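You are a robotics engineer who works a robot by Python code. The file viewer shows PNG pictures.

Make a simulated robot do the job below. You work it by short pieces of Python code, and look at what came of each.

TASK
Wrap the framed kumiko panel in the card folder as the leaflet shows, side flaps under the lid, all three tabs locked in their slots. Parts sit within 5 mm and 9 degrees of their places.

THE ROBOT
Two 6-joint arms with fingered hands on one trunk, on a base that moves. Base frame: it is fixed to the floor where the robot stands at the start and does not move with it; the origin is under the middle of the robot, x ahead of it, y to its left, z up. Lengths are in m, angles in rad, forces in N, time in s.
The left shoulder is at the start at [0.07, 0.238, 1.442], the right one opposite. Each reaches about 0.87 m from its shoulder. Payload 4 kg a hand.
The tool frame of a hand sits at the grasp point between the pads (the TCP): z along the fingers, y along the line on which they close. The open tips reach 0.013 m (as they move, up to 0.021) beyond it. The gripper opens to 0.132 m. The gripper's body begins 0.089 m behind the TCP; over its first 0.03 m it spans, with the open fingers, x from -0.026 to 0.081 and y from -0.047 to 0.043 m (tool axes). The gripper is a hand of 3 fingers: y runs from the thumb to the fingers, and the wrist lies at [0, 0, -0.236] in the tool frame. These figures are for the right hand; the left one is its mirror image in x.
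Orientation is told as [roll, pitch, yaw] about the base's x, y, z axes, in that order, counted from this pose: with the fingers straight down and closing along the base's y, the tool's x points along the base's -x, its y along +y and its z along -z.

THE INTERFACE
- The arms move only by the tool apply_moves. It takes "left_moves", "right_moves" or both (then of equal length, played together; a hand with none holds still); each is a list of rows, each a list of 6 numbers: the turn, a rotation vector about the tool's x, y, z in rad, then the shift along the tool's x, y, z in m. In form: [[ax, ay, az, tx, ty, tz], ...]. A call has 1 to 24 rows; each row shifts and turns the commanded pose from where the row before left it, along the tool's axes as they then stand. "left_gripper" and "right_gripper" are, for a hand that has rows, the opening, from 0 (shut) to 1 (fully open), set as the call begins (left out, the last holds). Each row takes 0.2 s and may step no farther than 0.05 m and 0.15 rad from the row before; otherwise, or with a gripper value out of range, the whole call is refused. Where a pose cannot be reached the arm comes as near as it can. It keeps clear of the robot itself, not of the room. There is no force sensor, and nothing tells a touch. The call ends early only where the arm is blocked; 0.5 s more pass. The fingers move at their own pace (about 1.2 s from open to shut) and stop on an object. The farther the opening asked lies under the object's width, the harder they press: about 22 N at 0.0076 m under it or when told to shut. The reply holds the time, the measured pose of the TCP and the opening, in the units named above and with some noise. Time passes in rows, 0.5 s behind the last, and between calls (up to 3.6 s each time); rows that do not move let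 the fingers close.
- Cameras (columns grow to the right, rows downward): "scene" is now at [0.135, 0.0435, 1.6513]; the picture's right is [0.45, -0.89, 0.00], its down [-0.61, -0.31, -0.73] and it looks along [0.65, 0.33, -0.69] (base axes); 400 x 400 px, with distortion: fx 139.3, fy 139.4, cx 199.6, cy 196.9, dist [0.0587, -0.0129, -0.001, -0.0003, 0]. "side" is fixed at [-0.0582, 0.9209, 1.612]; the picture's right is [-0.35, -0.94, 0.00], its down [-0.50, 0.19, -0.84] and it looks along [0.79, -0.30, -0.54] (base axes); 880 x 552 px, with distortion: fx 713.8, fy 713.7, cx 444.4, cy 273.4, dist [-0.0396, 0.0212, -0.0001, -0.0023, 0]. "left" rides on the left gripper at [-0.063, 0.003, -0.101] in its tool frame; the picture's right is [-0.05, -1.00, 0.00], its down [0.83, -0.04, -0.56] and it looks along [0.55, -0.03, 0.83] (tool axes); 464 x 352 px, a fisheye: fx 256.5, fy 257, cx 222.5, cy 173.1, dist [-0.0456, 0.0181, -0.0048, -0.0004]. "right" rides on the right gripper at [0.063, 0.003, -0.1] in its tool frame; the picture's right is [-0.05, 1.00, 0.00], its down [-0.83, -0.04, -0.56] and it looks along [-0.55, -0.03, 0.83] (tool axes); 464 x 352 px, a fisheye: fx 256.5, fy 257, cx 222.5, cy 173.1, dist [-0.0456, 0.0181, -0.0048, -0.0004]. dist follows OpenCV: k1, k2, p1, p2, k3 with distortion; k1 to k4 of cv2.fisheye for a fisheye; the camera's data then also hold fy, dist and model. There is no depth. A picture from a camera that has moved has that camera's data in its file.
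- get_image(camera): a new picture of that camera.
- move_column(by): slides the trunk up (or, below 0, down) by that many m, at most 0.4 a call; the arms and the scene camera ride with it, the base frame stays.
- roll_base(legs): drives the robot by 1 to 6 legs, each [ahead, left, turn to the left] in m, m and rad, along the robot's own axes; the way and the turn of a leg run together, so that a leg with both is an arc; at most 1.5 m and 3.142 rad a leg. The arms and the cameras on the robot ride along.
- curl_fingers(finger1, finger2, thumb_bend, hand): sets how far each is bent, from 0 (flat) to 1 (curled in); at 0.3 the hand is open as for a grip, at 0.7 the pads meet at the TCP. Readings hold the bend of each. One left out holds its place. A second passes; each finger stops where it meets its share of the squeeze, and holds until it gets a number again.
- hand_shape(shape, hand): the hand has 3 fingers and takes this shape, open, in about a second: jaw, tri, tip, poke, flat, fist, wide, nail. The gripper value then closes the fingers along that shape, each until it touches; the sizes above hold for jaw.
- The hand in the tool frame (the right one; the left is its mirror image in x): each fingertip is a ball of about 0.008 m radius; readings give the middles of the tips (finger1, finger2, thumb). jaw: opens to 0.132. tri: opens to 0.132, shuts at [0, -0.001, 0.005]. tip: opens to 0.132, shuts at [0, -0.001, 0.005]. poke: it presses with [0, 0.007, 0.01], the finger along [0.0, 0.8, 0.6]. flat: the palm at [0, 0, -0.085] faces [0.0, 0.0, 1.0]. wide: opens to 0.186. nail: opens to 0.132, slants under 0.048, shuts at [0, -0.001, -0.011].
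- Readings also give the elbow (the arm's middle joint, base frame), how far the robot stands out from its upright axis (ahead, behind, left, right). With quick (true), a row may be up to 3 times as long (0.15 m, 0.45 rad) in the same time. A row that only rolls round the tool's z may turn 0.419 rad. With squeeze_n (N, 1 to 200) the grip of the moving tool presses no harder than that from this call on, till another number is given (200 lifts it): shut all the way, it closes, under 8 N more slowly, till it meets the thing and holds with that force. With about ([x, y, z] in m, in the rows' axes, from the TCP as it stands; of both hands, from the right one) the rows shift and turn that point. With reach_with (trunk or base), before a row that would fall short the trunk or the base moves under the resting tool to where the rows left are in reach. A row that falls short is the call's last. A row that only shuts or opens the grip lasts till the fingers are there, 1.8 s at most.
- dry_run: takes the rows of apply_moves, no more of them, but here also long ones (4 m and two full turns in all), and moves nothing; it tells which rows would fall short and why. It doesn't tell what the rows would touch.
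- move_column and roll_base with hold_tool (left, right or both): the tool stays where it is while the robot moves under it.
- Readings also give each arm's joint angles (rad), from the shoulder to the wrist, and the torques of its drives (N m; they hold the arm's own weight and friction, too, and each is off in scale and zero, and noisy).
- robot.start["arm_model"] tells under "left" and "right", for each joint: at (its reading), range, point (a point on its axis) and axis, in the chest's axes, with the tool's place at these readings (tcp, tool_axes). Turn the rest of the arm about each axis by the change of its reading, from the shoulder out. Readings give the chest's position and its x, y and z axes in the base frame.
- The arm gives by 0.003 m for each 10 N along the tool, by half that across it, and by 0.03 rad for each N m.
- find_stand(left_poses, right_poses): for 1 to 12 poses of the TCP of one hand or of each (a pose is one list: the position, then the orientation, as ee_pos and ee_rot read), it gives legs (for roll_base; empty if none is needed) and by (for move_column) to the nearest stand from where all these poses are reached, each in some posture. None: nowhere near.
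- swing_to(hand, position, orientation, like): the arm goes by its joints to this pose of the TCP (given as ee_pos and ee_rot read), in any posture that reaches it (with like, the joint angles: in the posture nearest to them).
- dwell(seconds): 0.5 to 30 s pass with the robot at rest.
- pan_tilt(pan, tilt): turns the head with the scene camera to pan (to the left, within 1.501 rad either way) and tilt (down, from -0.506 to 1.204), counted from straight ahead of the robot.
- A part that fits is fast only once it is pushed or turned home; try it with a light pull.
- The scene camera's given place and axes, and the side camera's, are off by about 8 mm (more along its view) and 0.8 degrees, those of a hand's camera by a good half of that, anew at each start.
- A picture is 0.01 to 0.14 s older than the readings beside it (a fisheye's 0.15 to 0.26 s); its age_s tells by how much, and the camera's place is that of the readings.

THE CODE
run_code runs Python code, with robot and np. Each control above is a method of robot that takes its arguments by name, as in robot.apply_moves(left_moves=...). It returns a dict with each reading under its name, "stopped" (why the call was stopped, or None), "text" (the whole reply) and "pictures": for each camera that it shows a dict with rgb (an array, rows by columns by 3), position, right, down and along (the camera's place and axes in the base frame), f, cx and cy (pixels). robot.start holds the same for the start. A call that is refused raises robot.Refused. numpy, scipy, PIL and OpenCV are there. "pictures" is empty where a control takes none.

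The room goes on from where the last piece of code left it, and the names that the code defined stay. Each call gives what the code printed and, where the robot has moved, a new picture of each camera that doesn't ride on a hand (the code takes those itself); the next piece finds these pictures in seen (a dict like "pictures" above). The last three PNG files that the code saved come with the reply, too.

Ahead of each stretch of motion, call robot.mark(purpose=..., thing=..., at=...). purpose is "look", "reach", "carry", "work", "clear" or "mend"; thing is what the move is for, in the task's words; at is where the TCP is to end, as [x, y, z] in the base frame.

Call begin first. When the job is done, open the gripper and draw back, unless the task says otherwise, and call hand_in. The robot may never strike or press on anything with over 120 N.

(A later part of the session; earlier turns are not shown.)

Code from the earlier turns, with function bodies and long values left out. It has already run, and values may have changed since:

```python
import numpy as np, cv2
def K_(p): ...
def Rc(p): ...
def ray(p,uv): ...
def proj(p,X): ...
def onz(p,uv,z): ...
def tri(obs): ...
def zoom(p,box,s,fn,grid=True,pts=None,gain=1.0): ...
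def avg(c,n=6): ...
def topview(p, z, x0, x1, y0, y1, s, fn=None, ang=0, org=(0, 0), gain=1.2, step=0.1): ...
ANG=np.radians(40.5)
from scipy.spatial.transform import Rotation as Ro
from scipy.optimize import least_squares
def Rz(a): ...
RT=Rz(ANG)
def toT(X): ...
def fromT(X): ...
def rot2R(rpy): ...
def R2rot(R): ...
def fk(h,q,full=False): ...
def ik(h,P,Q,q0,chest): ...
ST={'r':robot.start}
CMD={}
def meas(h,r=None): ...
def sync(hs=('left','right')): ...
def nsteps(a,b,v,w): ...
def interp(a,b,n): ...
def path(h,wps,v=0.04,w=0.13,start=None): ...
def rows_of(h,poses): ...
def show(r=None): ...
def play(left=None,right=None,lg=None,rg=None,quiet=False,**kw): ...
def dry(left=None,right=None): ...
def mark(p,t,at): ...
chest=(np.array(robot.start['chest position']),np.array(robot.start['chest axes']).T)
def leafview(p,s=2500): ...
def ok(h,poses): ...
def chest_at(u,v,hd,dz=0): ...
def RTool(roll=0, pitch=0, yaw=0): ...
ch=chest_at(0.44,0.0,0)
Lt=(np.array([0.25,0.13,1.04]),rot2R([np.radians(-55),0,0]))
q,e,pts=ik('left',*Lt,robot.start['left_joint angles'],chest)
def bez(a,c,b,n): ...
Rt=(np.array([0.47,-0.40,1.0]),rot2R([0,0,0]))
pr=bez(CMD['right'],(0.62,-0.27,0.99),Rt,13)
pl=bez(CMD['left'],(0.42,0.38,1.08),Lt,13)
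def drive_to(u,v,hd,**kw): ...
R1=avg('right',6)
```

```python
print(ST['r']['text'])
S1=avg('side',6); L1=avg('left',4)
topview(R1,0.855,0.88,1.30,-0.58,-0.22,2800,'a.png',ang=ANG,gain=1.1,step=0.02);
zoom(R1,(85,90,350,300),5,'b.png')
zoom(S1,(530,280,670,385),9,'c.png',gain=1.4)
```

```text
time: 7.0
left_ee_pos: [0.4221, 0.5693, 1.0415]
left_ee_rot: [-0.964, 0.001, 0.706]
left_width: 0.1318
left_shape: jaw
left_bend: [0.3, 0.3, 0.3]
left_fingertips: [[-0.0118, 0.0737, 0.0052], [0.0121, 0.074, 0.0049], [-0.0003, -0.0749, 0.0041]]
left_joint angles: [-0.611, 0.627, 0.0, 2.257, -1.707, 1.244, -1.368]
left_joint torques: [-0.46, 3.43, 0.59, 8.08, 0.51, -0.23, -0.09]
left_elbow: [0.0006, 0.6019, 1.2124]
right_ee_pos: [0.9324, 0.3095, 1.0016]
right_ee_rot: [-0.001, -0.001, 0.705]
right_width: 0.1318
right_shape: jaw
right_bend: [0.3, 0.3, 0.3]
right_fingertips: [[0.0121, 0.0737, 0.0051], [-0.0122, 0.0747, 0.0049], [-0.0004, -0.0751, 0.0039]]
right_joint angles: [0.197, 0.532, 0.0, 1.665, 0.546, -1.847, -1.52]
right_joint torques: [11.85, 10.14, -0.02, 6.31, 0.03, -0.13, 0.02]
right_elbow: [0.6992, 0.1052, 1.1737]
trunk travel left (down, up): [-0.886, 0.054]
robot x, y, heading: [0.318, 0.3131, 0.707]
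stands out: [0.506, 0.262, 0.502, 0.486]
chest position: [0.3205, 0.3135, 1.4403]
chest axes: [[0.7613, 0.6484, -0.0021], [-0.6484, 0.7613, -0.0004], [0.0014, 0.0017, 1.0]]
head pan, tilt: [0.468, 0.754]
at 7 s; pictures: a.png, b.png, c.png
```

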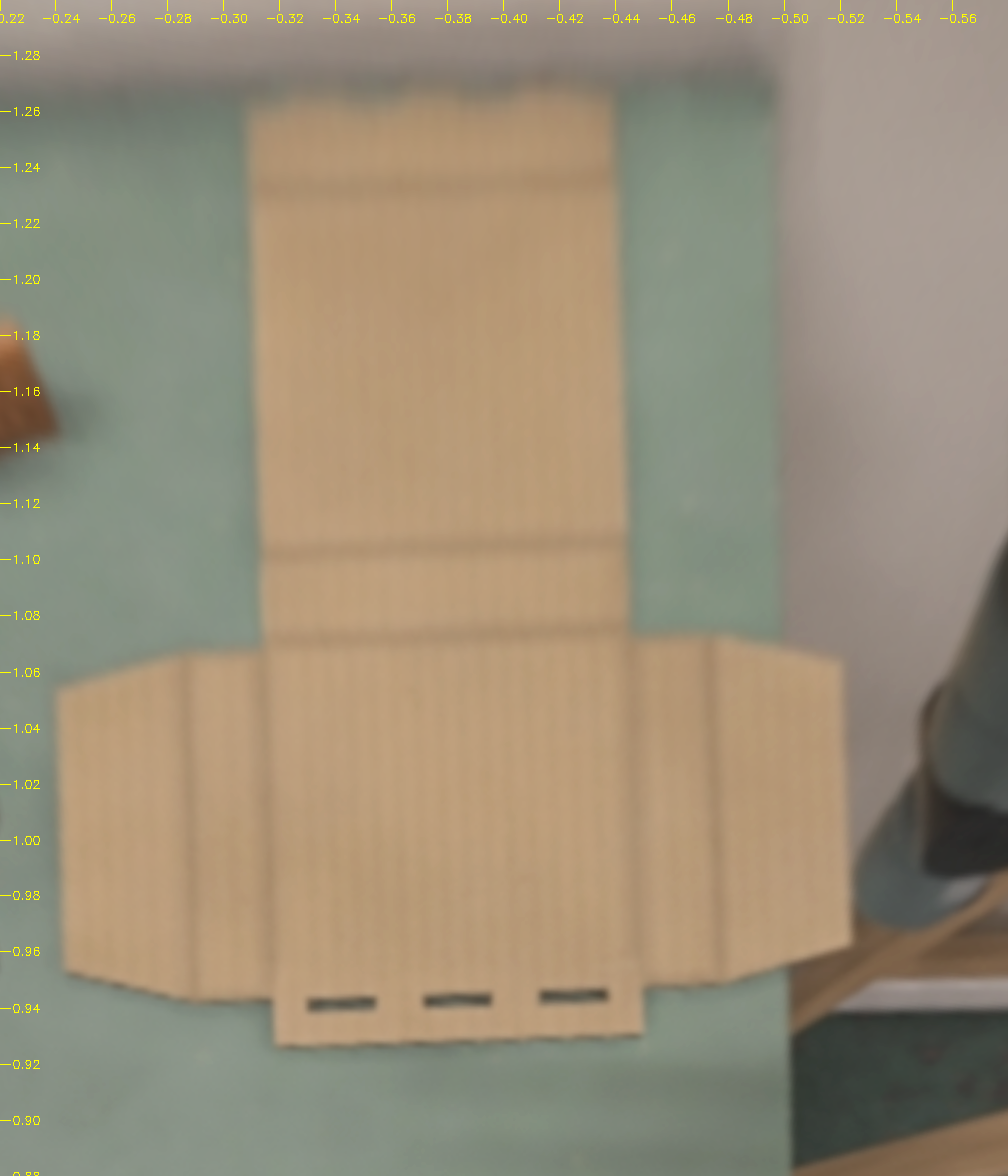

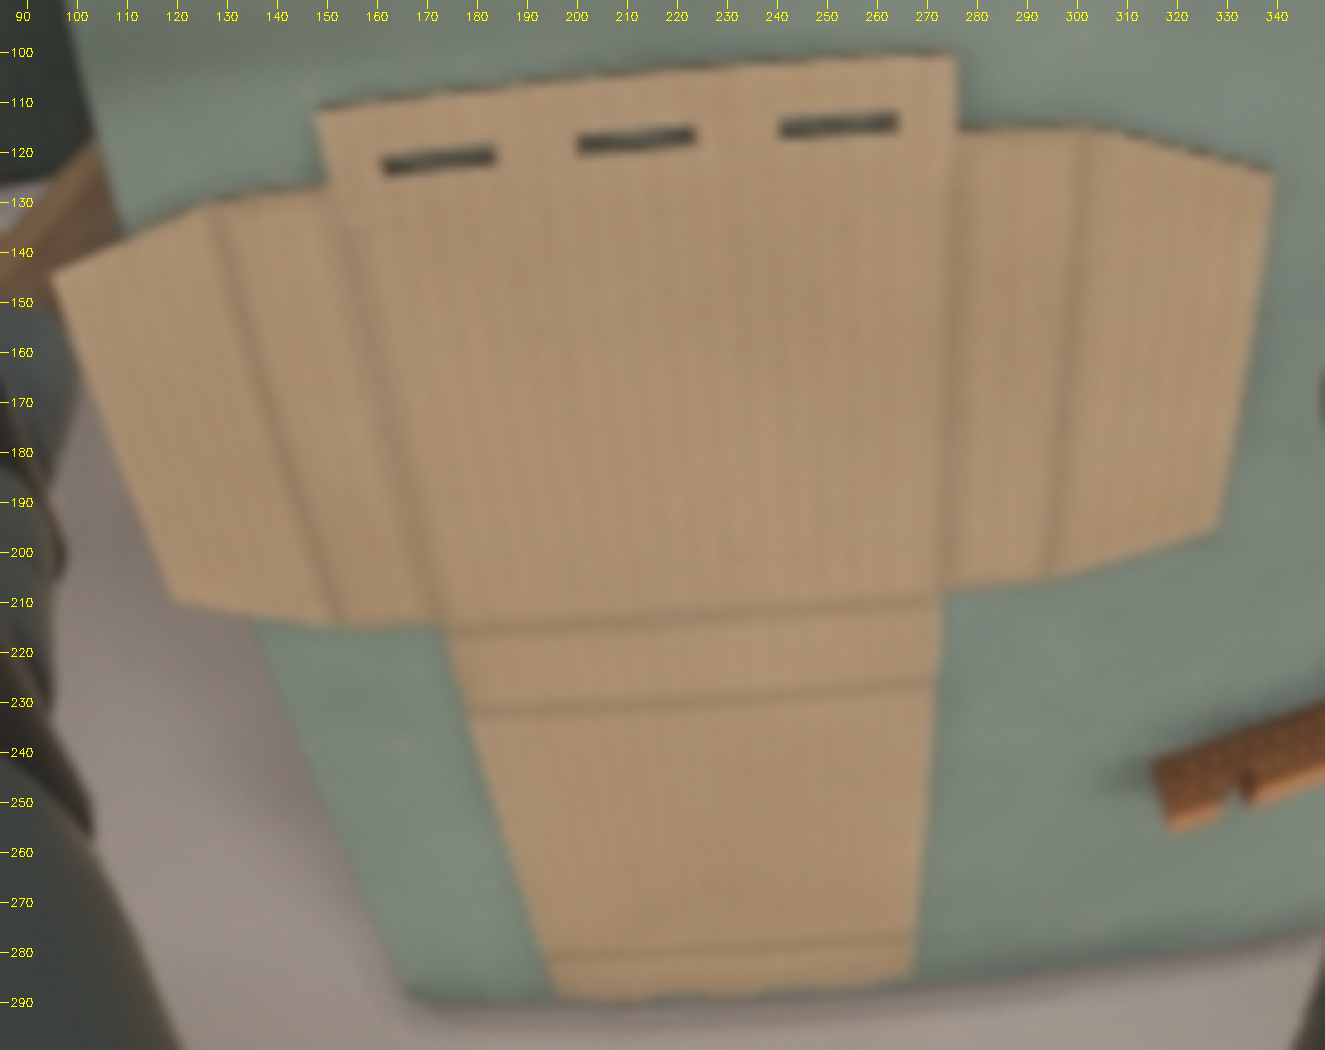

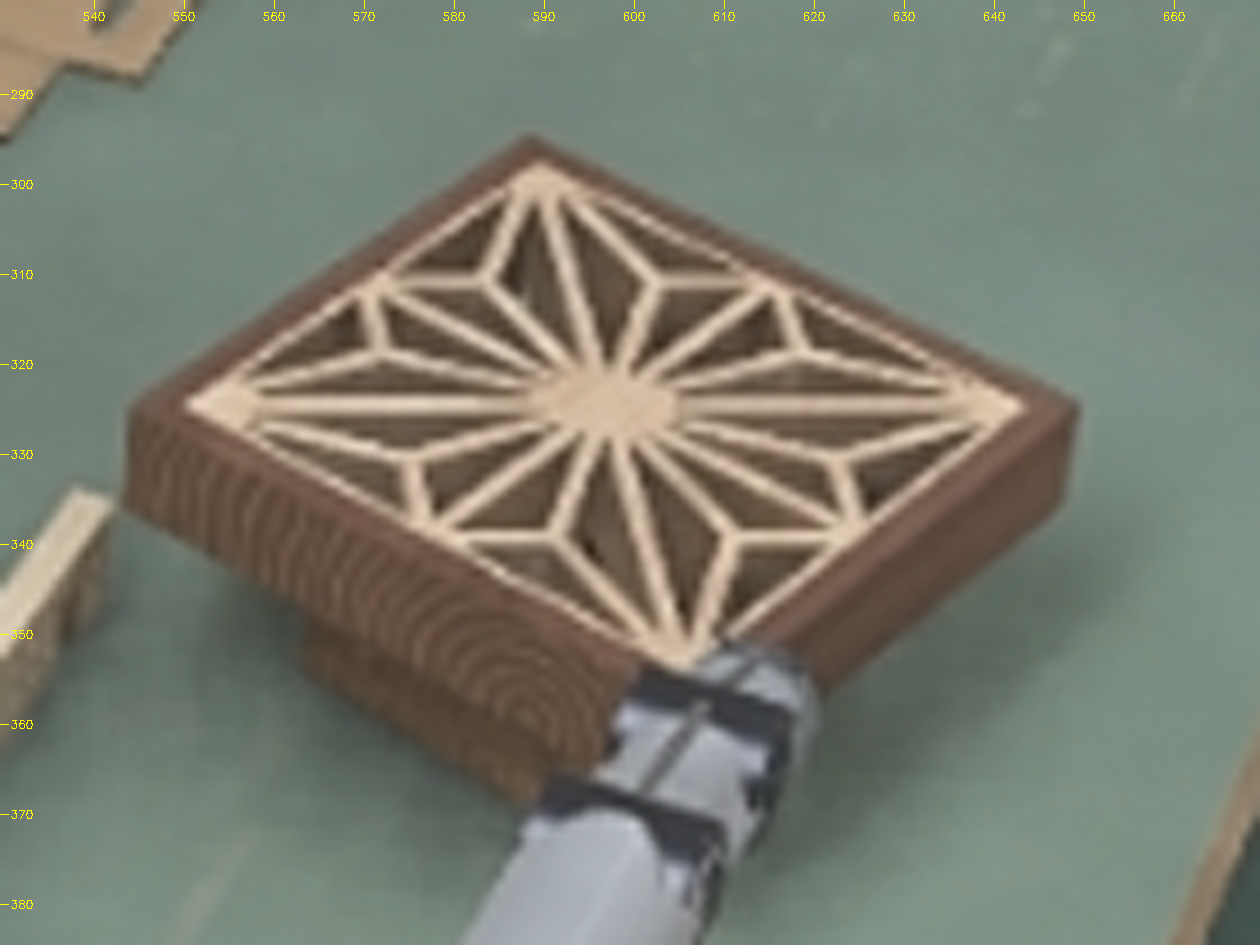

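```python
def PT(u,v,z,roll=0,pitch=0,yaw=0,sp=None):
    t=(fromT([u,v,z]),RTool(roll,pitch,yaw))
    return t+(sp,) if sp else t
def go(left=None,right=None,check=True,**kw):
    pl=path('left',left) if left else None; pr=path('right',right) if right else None
    if check:
        for h,p in (('left',pl),('right',pr)):
            if p:
                t=ok(h,p[:24] if len(p)<=24 else p[::2][:24])
                if 'short' in t: print('NOT RUN',t); return None
    return play(pl,pr,**kw)
mark('reach','framed kumiko panel',fromT([0.765,-0.192,0.972]))
go(right=[PT(0.765,-0.192,0.972,yaw=-17)])
R2=avg('right',6); zoom(R2,(0,0,464,352),3,'a.png',gain=1.1)
```

```text
left T [0.6887 0.1588 1.0402] err mm [-2.  -0.  -1.3] rot err [ 0.003 -0.002 -0.001] w 0.1318 q [-0.61  0.63  0.    2.26 -1.71  1.24 -1.37] elbow [0.39 0.46 1.21]
right T [ 0.7647 -0.1918  0.9732] err mm [-0.3  0.2  1.2] rot err [-0.003  0.003  0.002] w 0.1318 q [-0.27 -0.1   0.    2.21 -0.11 -1.94 -1.34] elbow [ 0.46 -0.17  1.13]
t 8.7 stopped None
at 9 s; pictures: scene, side, a.png
```

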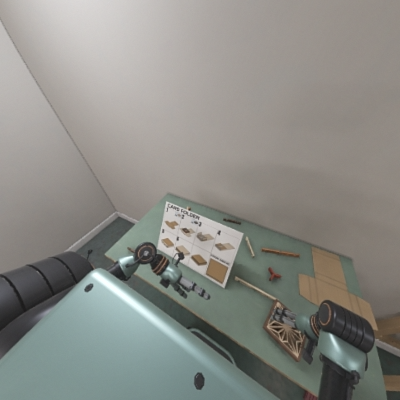

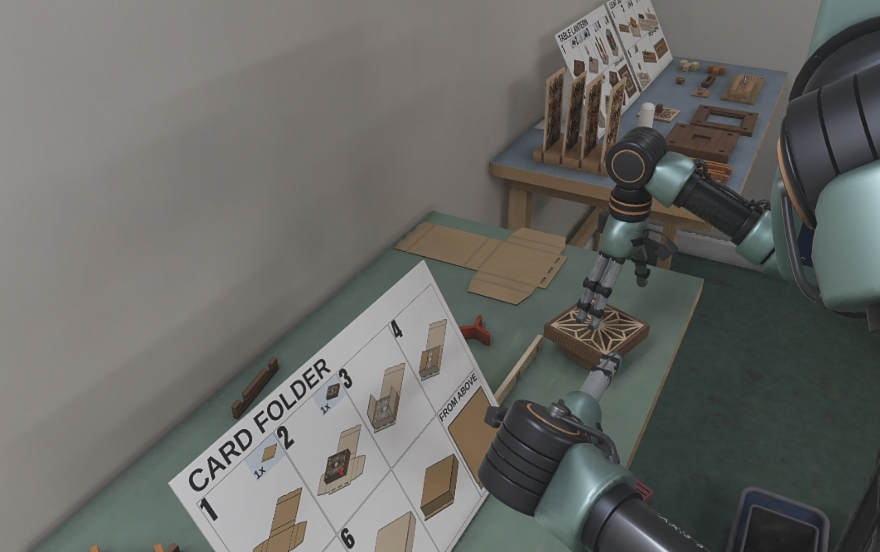

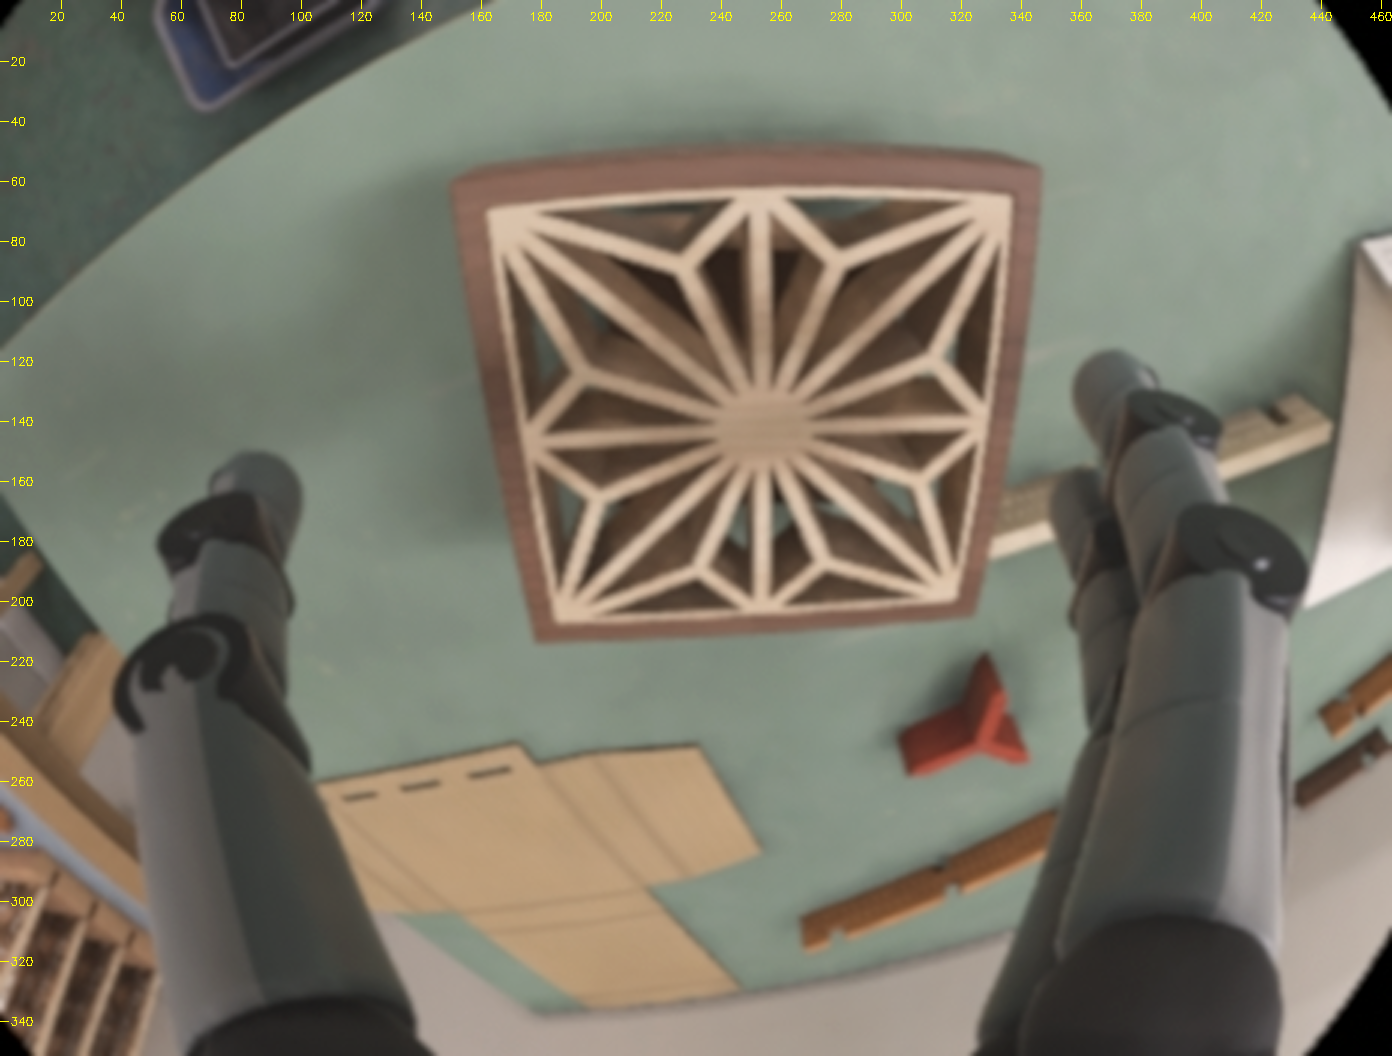

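```python
zoom(R2,(140,40,360,225),6,'a.png'); zoom(R2,(95,235,265,345),8,'b.png')
zoom(R2,(40,100,440,230),3.5,'c.png',gain=1.3,pts=proj(R2,meas('right')[0]+np.array(ST['r']['right_fingertips'])@meas('right')[1].T))
```

```text
at 9 s; pictures: a.png, b.png, c.png
```

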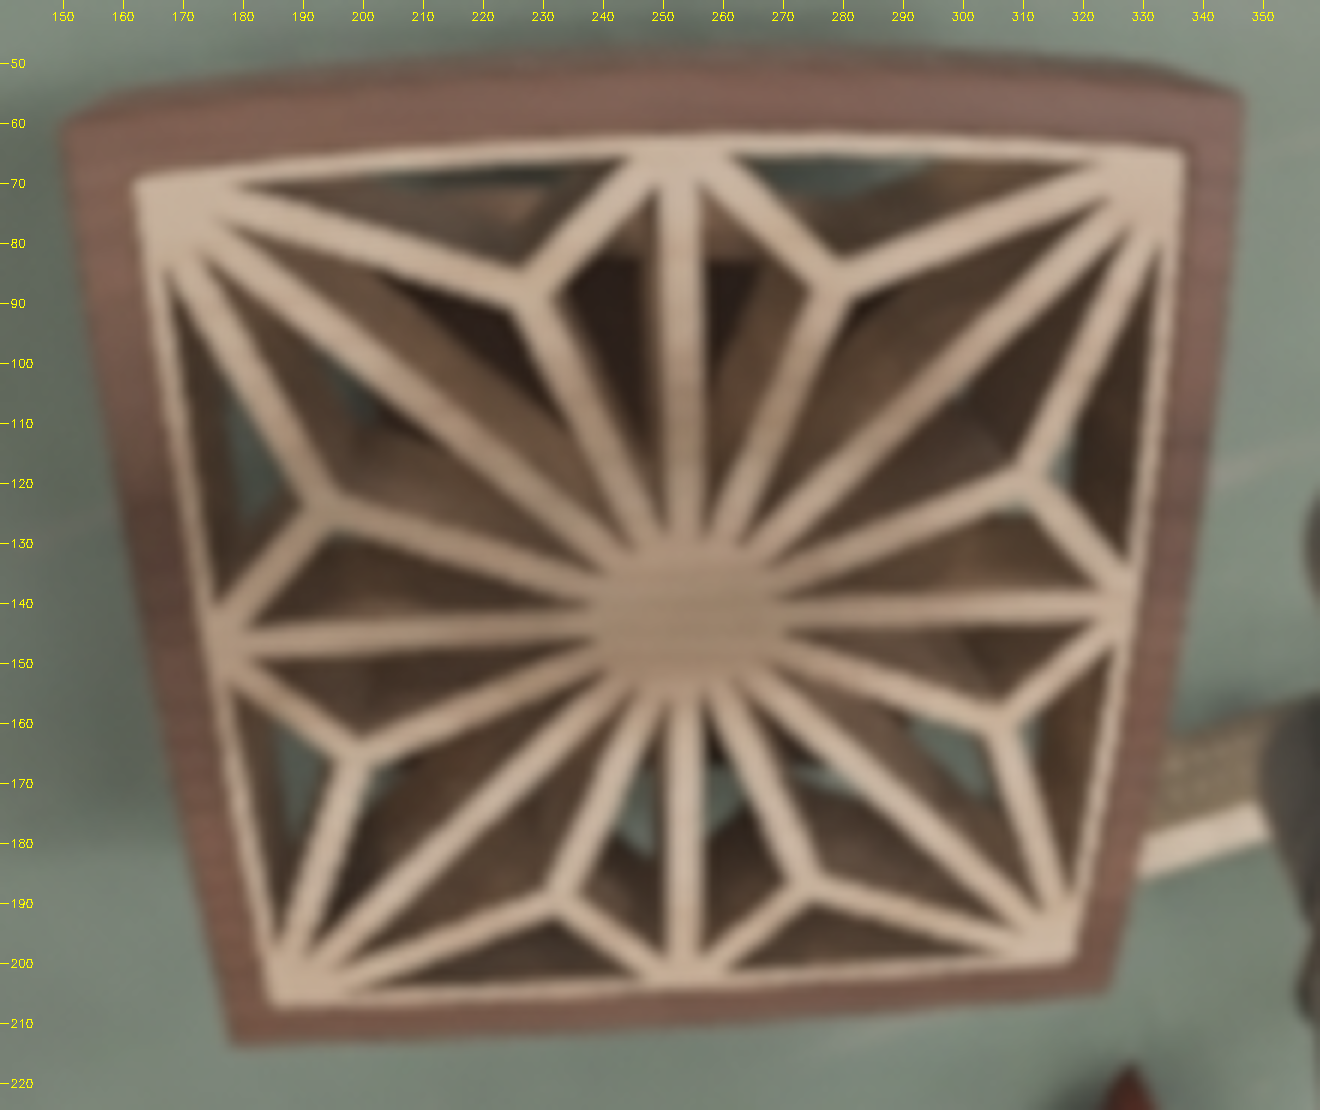

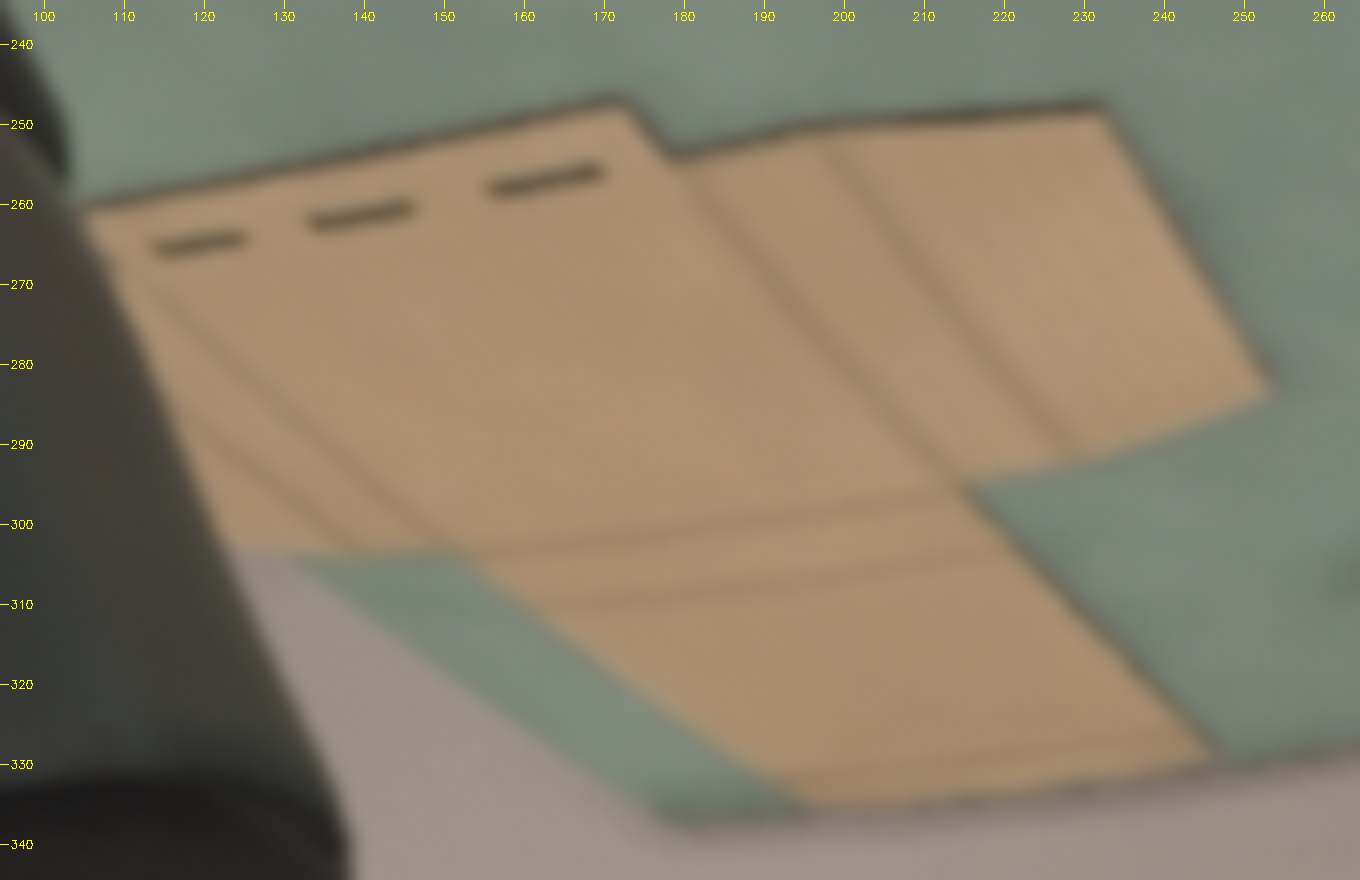

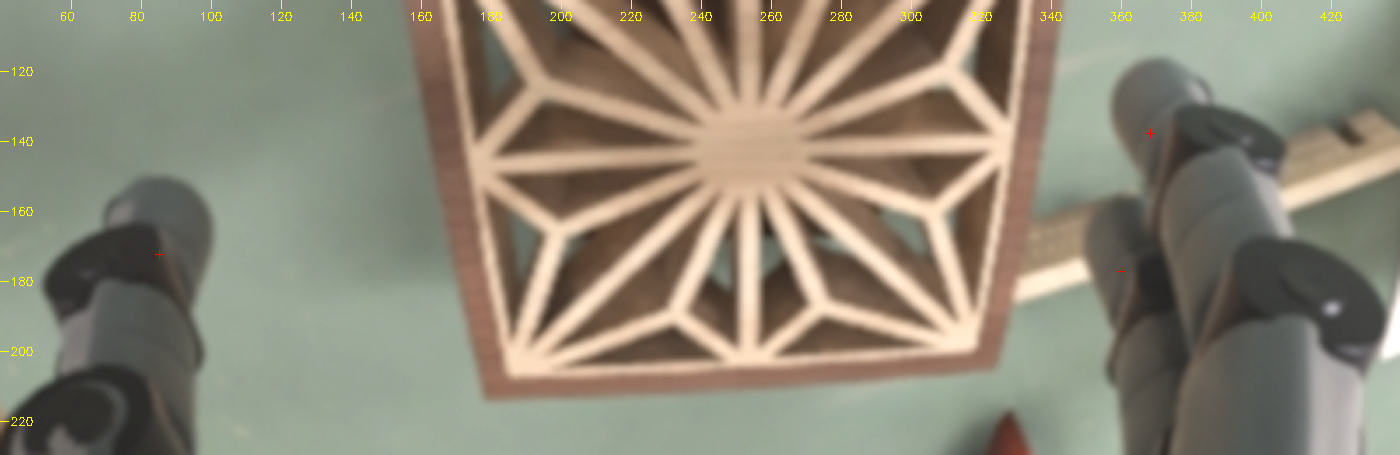

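```python
def zp(x0,y0,s,X,Y): return (x0+X/s-.5,y0+Y/s-.5)
def adj(p,d):
    q=dict(p); R=Rc(p); U,_,V=np.linalg.svd(R); R=U@V
    q['position']=p['position']+R@np.array(d[:3]); R2_=R@Ro.from_rotvec(d[3:6]).as_matrix()
    q['right'],q['down'],q['along']=R2_.T; return q
def tipsW(h,r=None):
    r=r or ST['r']; P,Q=meas(h,r); return P+np.array(r[h+'_fingertips'])@Q.T
TIP2=tipsW('right')
# folder frame: origin = middle of back crease, a ahead, b left
def fpts(g):
    hw,lip,sl,sp,fw,fn,ff,wb,le=g
    return {'lipR':(-lip,-hw),'lipL':(-lip,hw),'sR':(-sl,-sp),'sM':(-sl,0),'sL':(-sl,sp),'RFn':(-fn,-fw),'LFn':(-fn,fw),'RFf':(-ff,-fw),'LFf':(-ff,fw),'iR':(-wb,-hw),'iL':(-wb,hw),'eR':(le,-hw),'eL':(le,hw)}
def ppts(s,si,th):
    d={}
    for k,(a,b) in {'NR':(-1,-1),'NL':(-1,1),'FL':(1,1),'FR':(1,-1)}.items():
        d[k]=(a*s/2,b*s/2,0); d['i'+k]=(a*si/2,b*si/2,0); d['b'+k]=(a*s/2,b*s/2,-th)
    return d
def place(pose,pt):
    pt=np.r_[pt,0][:3]; return fromT(np.array(pose[:3])+Rz(pose[3])@pt)
z1=lambda X,Y:zp(85,90,5,X,Y); z2=lambda X,Y:zp(95,235,8,X,Y); z3=lambda X,Y:zp(140,40,6,X,Y); z4=lambda X,Y:zp(385,200,5,X,Y); z5=lambda X,Y:zp(530,280,9,X,Y); z6=lambda X,Y:zp(0,0,3,X,Y)
OF=[('R1',{'lipR':z1(315,110),'lipL':z1(957,55),'RFn':z1(50,275),'RFf':z1(175,602),'LFn':z1(1275,173),'LFf':z1(1217,532),'iR':z1(443,625),'iL':z1(944,592),'eR':z1(555,995),'eL':z1(912,972),'sR':z1(439,161),'sM':z1(636,141),'sL':z1(839,126)}),
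('R2',{'lipL':z2(622,103),'LFn':z2(1104,112),'LFf':z2(1275,397),'iL':z2(965,485),'iR':z2(452,551),'eL':z2(1220,757),'sR':z2(199,244),'sM':z2(360,216),'sL':z2(546,181)}),
('S',{'lipR':z4(913,286),'lipL':z4(805,443),'RFn':z4(906,186),'RFf':z4(688,137),'LFn':z4(657,523),'LFf':z4(414,456),'iR':z4(600,207),'iL':z4(463,355),'sR':z4(861,304),'sM':z4(825,352),'sL':z4(790,402)})]
OP=[('R2',{'NR':z3(58,130),'NL':z3(1246,98),'FL':z3(1109,993),'FR':z3(230,1049),'iNR':z3(132,181),'iNL':z3(1186,151),'iFL':z3(1075,960),'iFR':z3(270,1008),'bNL':z3(1160,66),'bNR':z3(128,92)}),
('R1',{'FL':z6(1381,203),'iFL':z6(1376,177)}),
('S',{'FL':z5(130,409),'FR':z5(530,132),'NR':z5(1081,404),'iFL':z5(183,404),'iFR':z5(537,161),'iNR':z5(1027,407),'bFL':z5(124,511),'bNR':z5(1063,506),'NL':z4(1106,790),'iNL':z4(1103,775)})]
tipobs=np.array([(371.5,130.3),(362.7,169),(85.2,165.3)])
def unpack(x): return x[:6],x[6:12],x[12:16],x[16:25],x[25:29],x[29:32]
def res(x):
    dr,ds,fp,g,pp,ps=unpack(x); cams={'R1':adj(R1,dr),'R2':adj(R2,dr),'S':adj(S1,ds)}; o=[]
    F=fpts(g); Pp=ppts(*ps)
    for c,d in OF:
        for k,uv in d.items(): o+=list((proj(cams[c],place(fp,F[k]))[0]-uv)/0.5)
    for c,d in OP:
        for k,uv in d.items(): o+=list((proj(cams[c],place(pp,Pp[k]))[0]-uv)/0.5)
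    o+=list(((proj(cams['R2'],TIP2)-tipobs)/1.2).ravel())
    o+=list(dr[:3]/0.004)+list(dr[3:]/0.008)+list(ds[:3]/0.01)+list(ds[3:]/0.014)
    return np.array(o)
x0=np.r_[np.zeros(12),1.073,-0.38,0.855,0.03,0.066,0.145,0.13,0.0415,0.14,0.115,0.015,0.003,0.19,0.785,-0.175,0.92,-0.3,0.12,0.108,0.025]
s=least_squares(res,x0,x_scale=0.01); dr,ds,fp,g,pp,ps=unpack(s.x)
sd=np.sqrt(np.diag(np.linalg.inv(s.jac.T@s.jac)))
np.set_printoptions(suppress=True,linewidth=150)
for n,a,b in zip(['dr','ds','fp','g','pp','ps'],unpack(s.x),unpack(sd)): print(n,a.round(4),b.round(4))
print(np.sqrt(np.mean(s.fun**2)),s.fun.round(1))
```

```text
dr [-0.0024  0.0029  0.0015 -0.0082  0.0079 -0.0001] [0.0006 0.0005 0.0008 0.0022 0.0023 0.0013]
ds [ 0.0093 -0.0007  0.0087 -0.0063 -0.0097  0.0023] [0.0036 0.0032 0.0039 0.0026 0.0028 0.0032]
fp [-13.802   -0.9035   0.8648   0.0353] [1624.9699   57.2997    0.001     0.0019]
g [  0.0637 -14.7417 -14.7558   0.0399   0.1356 -14.7703 -14.8685 -14.8801  15.0668] [   0.0002 1625.9805 1625.9806    0.0003    0.0004 1625.9806 1625.9808 1625.9808 1625.9805]
pp [ 0.786  -0.1798  0.9251 -0.2815] [0.0005 0.0005 0.0008 0.002 ]
ps [0.1184 0.1056 0.0237] [0.0003 0.0003 0.0005]
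0.7221333521963853 [-0.7  0.2 -0.1 -0.9  0.4 -0.3  0.2 -0.2  0.1  0.3 -0.4 -0.7 -0.9 -0.1 -0.5 -0.3  0.7 -0.8 -0.1  0.2 -0.2 -0.2  0.  -0.2 -0.2 -0.2  0.9  1.1  0.3
  0.6  0.4 -0.5 -1.6  0.6  0.9  0.4  0.6 -0.   0.6  0.5  0.9  0.4  0.2  0.3  0.9 -0.7 -0.8  0.4  0.3  0.7 -0.1 -0.3  0.3  0.5 -0.9 -0.3 -1.5 -0.4
  1.2 -0.3  0.3  0.   0.7  0.2  0.   0.5  1.5 -1.6 -0.4  0.2 -0.6  0.4  1.2 -0.8  0.6 -0.9  0.4  0.6 -0.8  0.7  1.2  0.4 -1.4 -0.1 -3.5 -0.1  0.1
  0.7  1.   1.2  0.5 -1.  -0.2  0.6 -0.8 -0.5  0.1  0.1 -0.   0.3 -0.2 -1.1 -0.2  0.  -1.2  0.5  1.3  1.2  0.3 -0.6 -0.4 -0.2  0.   0.9  0.1 -0.4
 -0.6  0.7  0.4 -1.   1.  -0.   0.9 -0.1  0.9 -0.5 -0.7  0.2]
at 9 s; pictures: none, as the robot has not moved
```

```python
res0=res
def res(x): return np.r_[res0(x),(x[23]-0.003)/0.0001]
s=least_squares(res,x0,x_scale=0.01); dr,ds,fp,g,pp,ps=unpack(s.x); XS=s.x
for n,a in zip(['dr','ds','fp','g','pp','ps'],unpack(s.x)): print(n,a.round(4))
yawp=np.degrees(pp[3])
mark('reach','framed kumiko panel',fromT([pp[0],pp[1],0.921]))
go(right=[PT(pp[0],pp[1]+0.0004,0.953,yaw=yawp,sp=0.02)])
R3=avg('right',4); TIP3=tipsW('right')
Pp=ppts(*ps)
zoom(R3,(0,0,464,352),3,'a.png',pts=proj(adj(R3,dr),[place(pp,Pp[k]) for k in Pp]))
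```

```text
dr [-0.0024  0.0029  0.0015 -0.0082  0.0079 -0.0001]
ds [ 0.0093 -0.0007  0.0087 -0.0063 -0.0097  0.0023]
fp [ 1.0718 -0.379   0.8648  0.0353]
g [0.0637 0.1413 0.1273 0.0399 0.1356 0.1128 0.0145 0.003  0.1837]
pp [ 0.786  -0.1798  0.9251 -0.2815]
ps [0.1184 0.1056 0.0237]
left T [0.6883 0.1591 1.0402] err mm [-2.4  0.3 -1.3] rot err [-0.    -0.002 -0.   ] w 0.1318 q [-0.61  0.63  0.    2.26 -1.71  1.24 -1.37] elbow [0.39 0.46 1.21]
right T [ 0.7841 -0.1776  0.954 ] err mm [-1.8  1.8  1. ] rot err [-0.    -0.004 -0.005] w 0.1318 q [-0.22 -0.15  0.    2.1  -0.15 -1.87 -1.37] elbow [ 0.47 -0.16  1.12]
t 10.3 stopped None
at 10 s; pictures: scene, side, a.png
```

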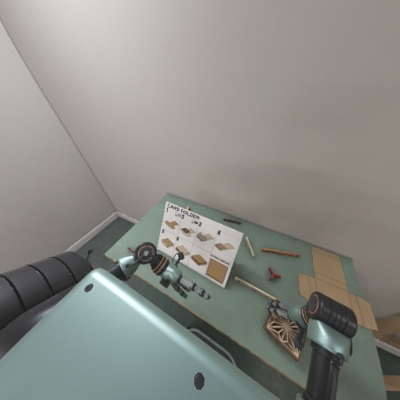

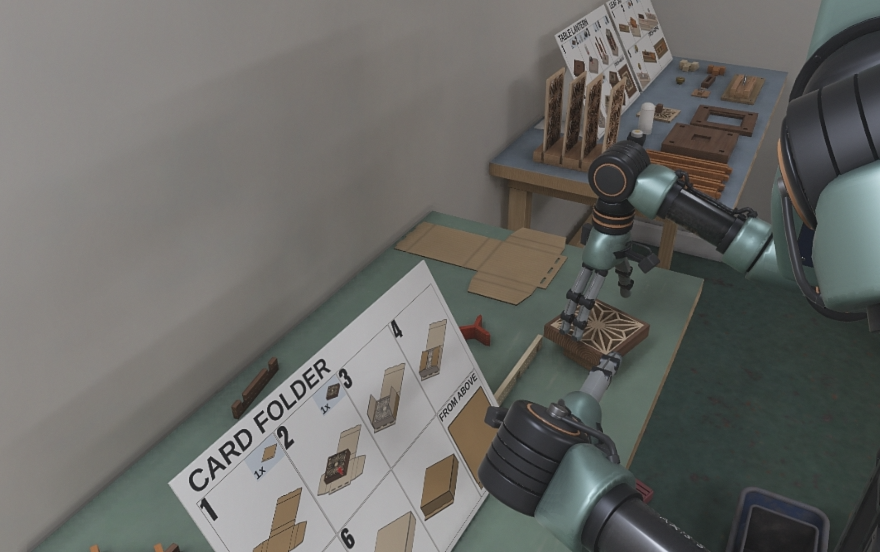

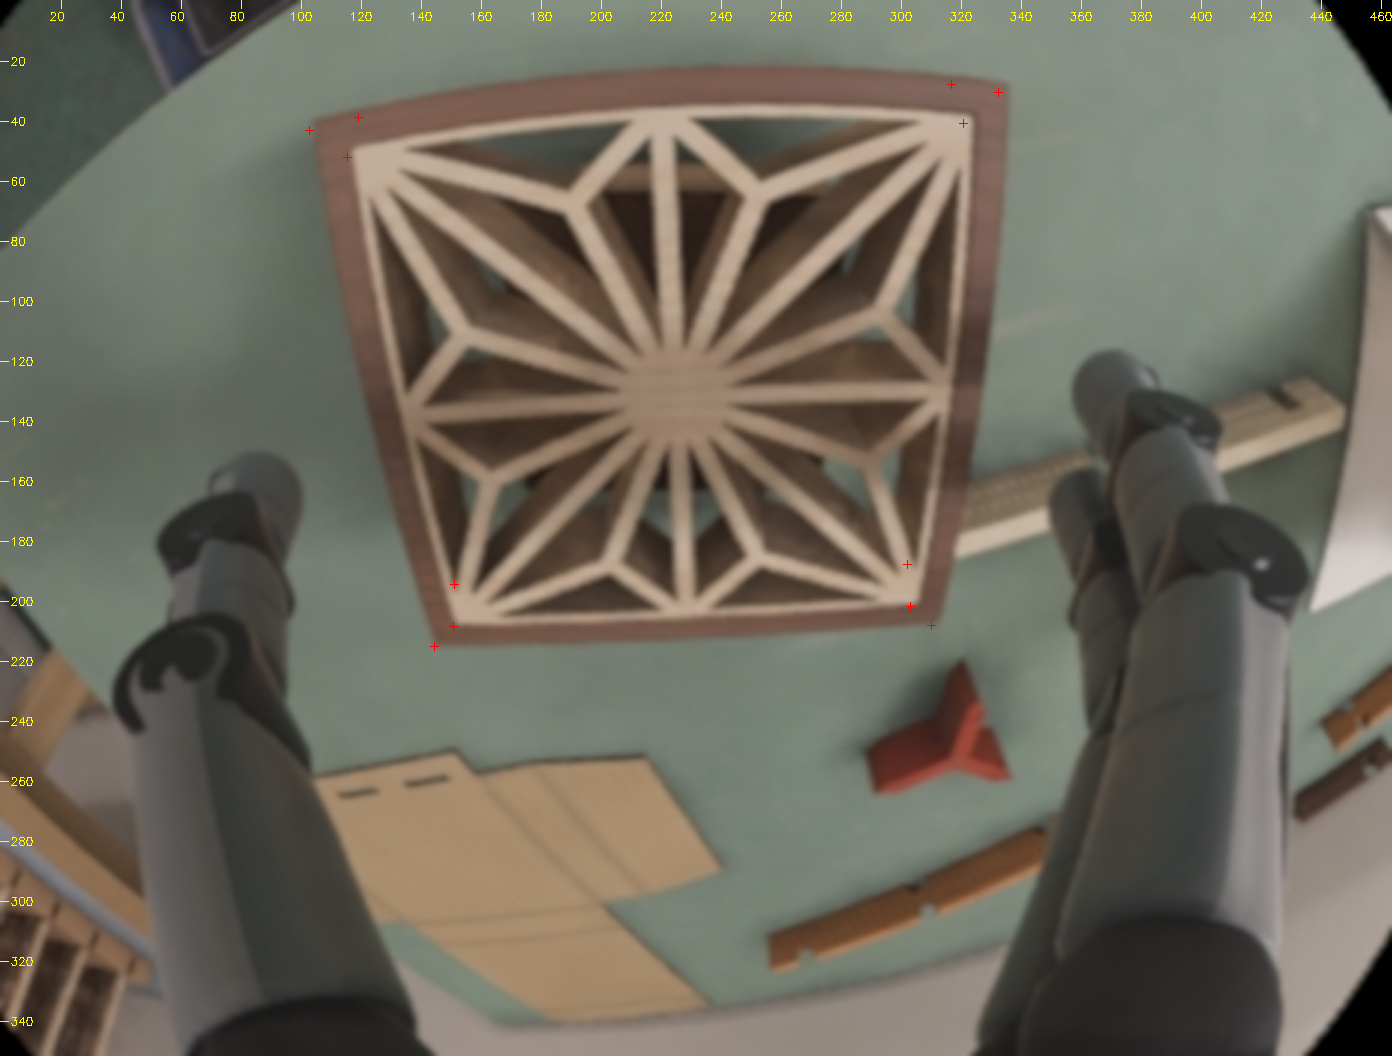

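```python
go(right=[PT(pp[0]+0.001,pp[1]-0.0005,0.920,yaw=yawp,sp=0.015)],quiet=True)
r=play(right=[CMD['right']],rg=0.0,squeeze_n=15)
print(r['right_fingertips'],r['right_bend'])
R4=avg('right',4); TIP4=tipsW('right'); G4=meas('right')
zoom(R4,(0,0,464,352),3,'a.png',pts=proj(adj(R4,dr),[place(pp,Pp[k]) for k in Pp]))
```

```text
left T [0.6885 0.1589 1.0402] err mm [-2.2  0.2 -1.3] rot err [-0.001 -0.002 -0.   ] w 0.1318 q [-0.61  0.63  0.    2.26 -1.71  1.24 -1.37] elbow [0.39 0.46 1.21]
right T [ 0.7863 -0.1812  0.9215] err mm [-0.6 -0.9  1.5] rot err [-0.002 -0.004 -0.005] w 0.1161 q [-0.24 -0.12  0.    2.01 -0.12 -1.76 -1.34] elbow [ 0.47 -0.17  1.13]
t 12.7 stopped None
[[0.0117, 0.0658, 0.0066], [-0.0118, 0.0649, 0.0051], [-0.0004, -0.0663, 0.0048]] [0.35, 0.35, 0.35]
at 13 s; pictures: scene, side, a.png
```

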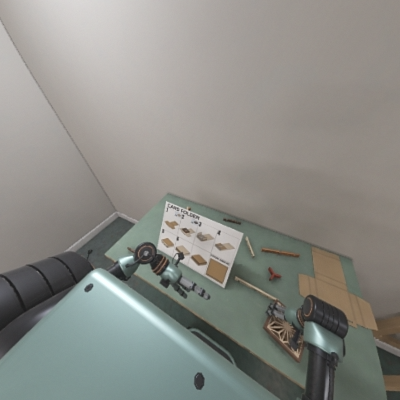

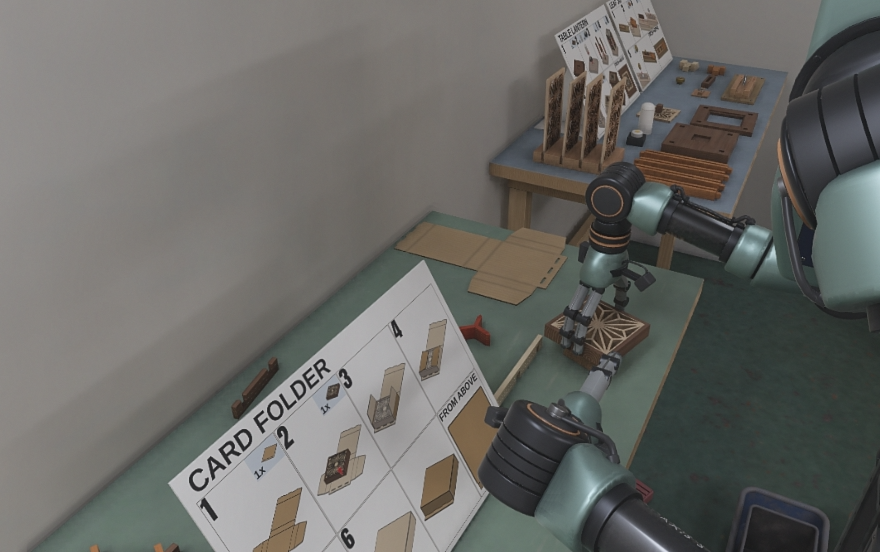

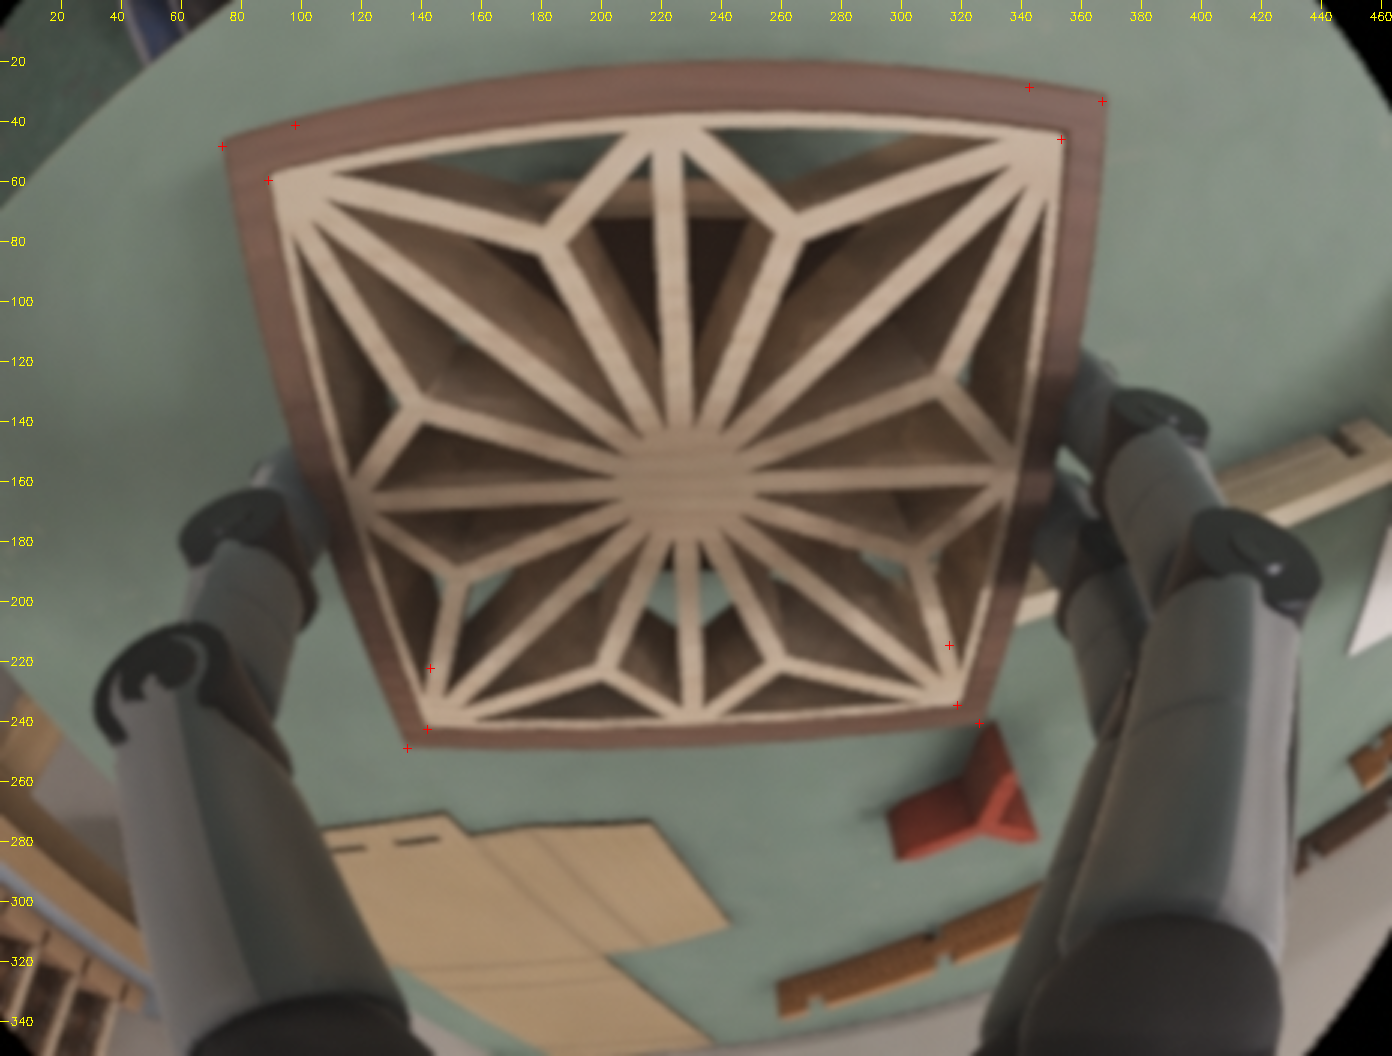

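```python
ctr=toT(place(fp,(-0.0636,0,0))); yawf=np.degrees(fp[3]); print(ctr,yawf)
mark('carry','framed kumiko panel',fromT([ctr[0],ctr[1],0.885]))
go(right=[PT(0.792,-0.186,0.942,yaw=yawp,sp=0.012),PT(0.83,-0.225,0.95,yaw=yawp+3,sp=0.03),PT(0.97,-0.35,0.93,yaw=yawf-2,sp=0.04),PT(ctr[0],ctr[1],0.897,yaw=yawf,sp=0.02)])
R5=avg('right',6); G5=meas('right'); S5=avg('side',6)
F=fpts(g)
zoom(R5,(0,0,464,352),3,'a.png',pts=proj(adj(R5,dr),[place(fp,F[k]) for k in F]))
zoom(S5,(440,190,590,320),8,'b.png',gain=1.4)
```

```text
[ 1.00826515 -0.38121902  0.86481641] 2.0198539037085457
left T [0.6912 0.157  1.041 ] err mm [ 0.5 -1.7 -0.5] rot err [ 0.002 -0.003 -0.003] w 0.1318 q [-0.61  0.63  0.    2.26 -1.71  1.24 -1.37] elbow [0.39 0.46 1.21]
right T [ 1.008  -0.3819  0.8971] err mm [-0.3 -0.7  0.1] rot err [ 0.005  0.002 -0.004] w 0.1159 q [ 0.58  0.32  0.    0.84  0.28 -1.45 -1.82] elbow [ 0.71 -0.31  1.2 ]
t 15.6 stopped None
at 16 s; pictures: scene, side, a.png, b.png
```

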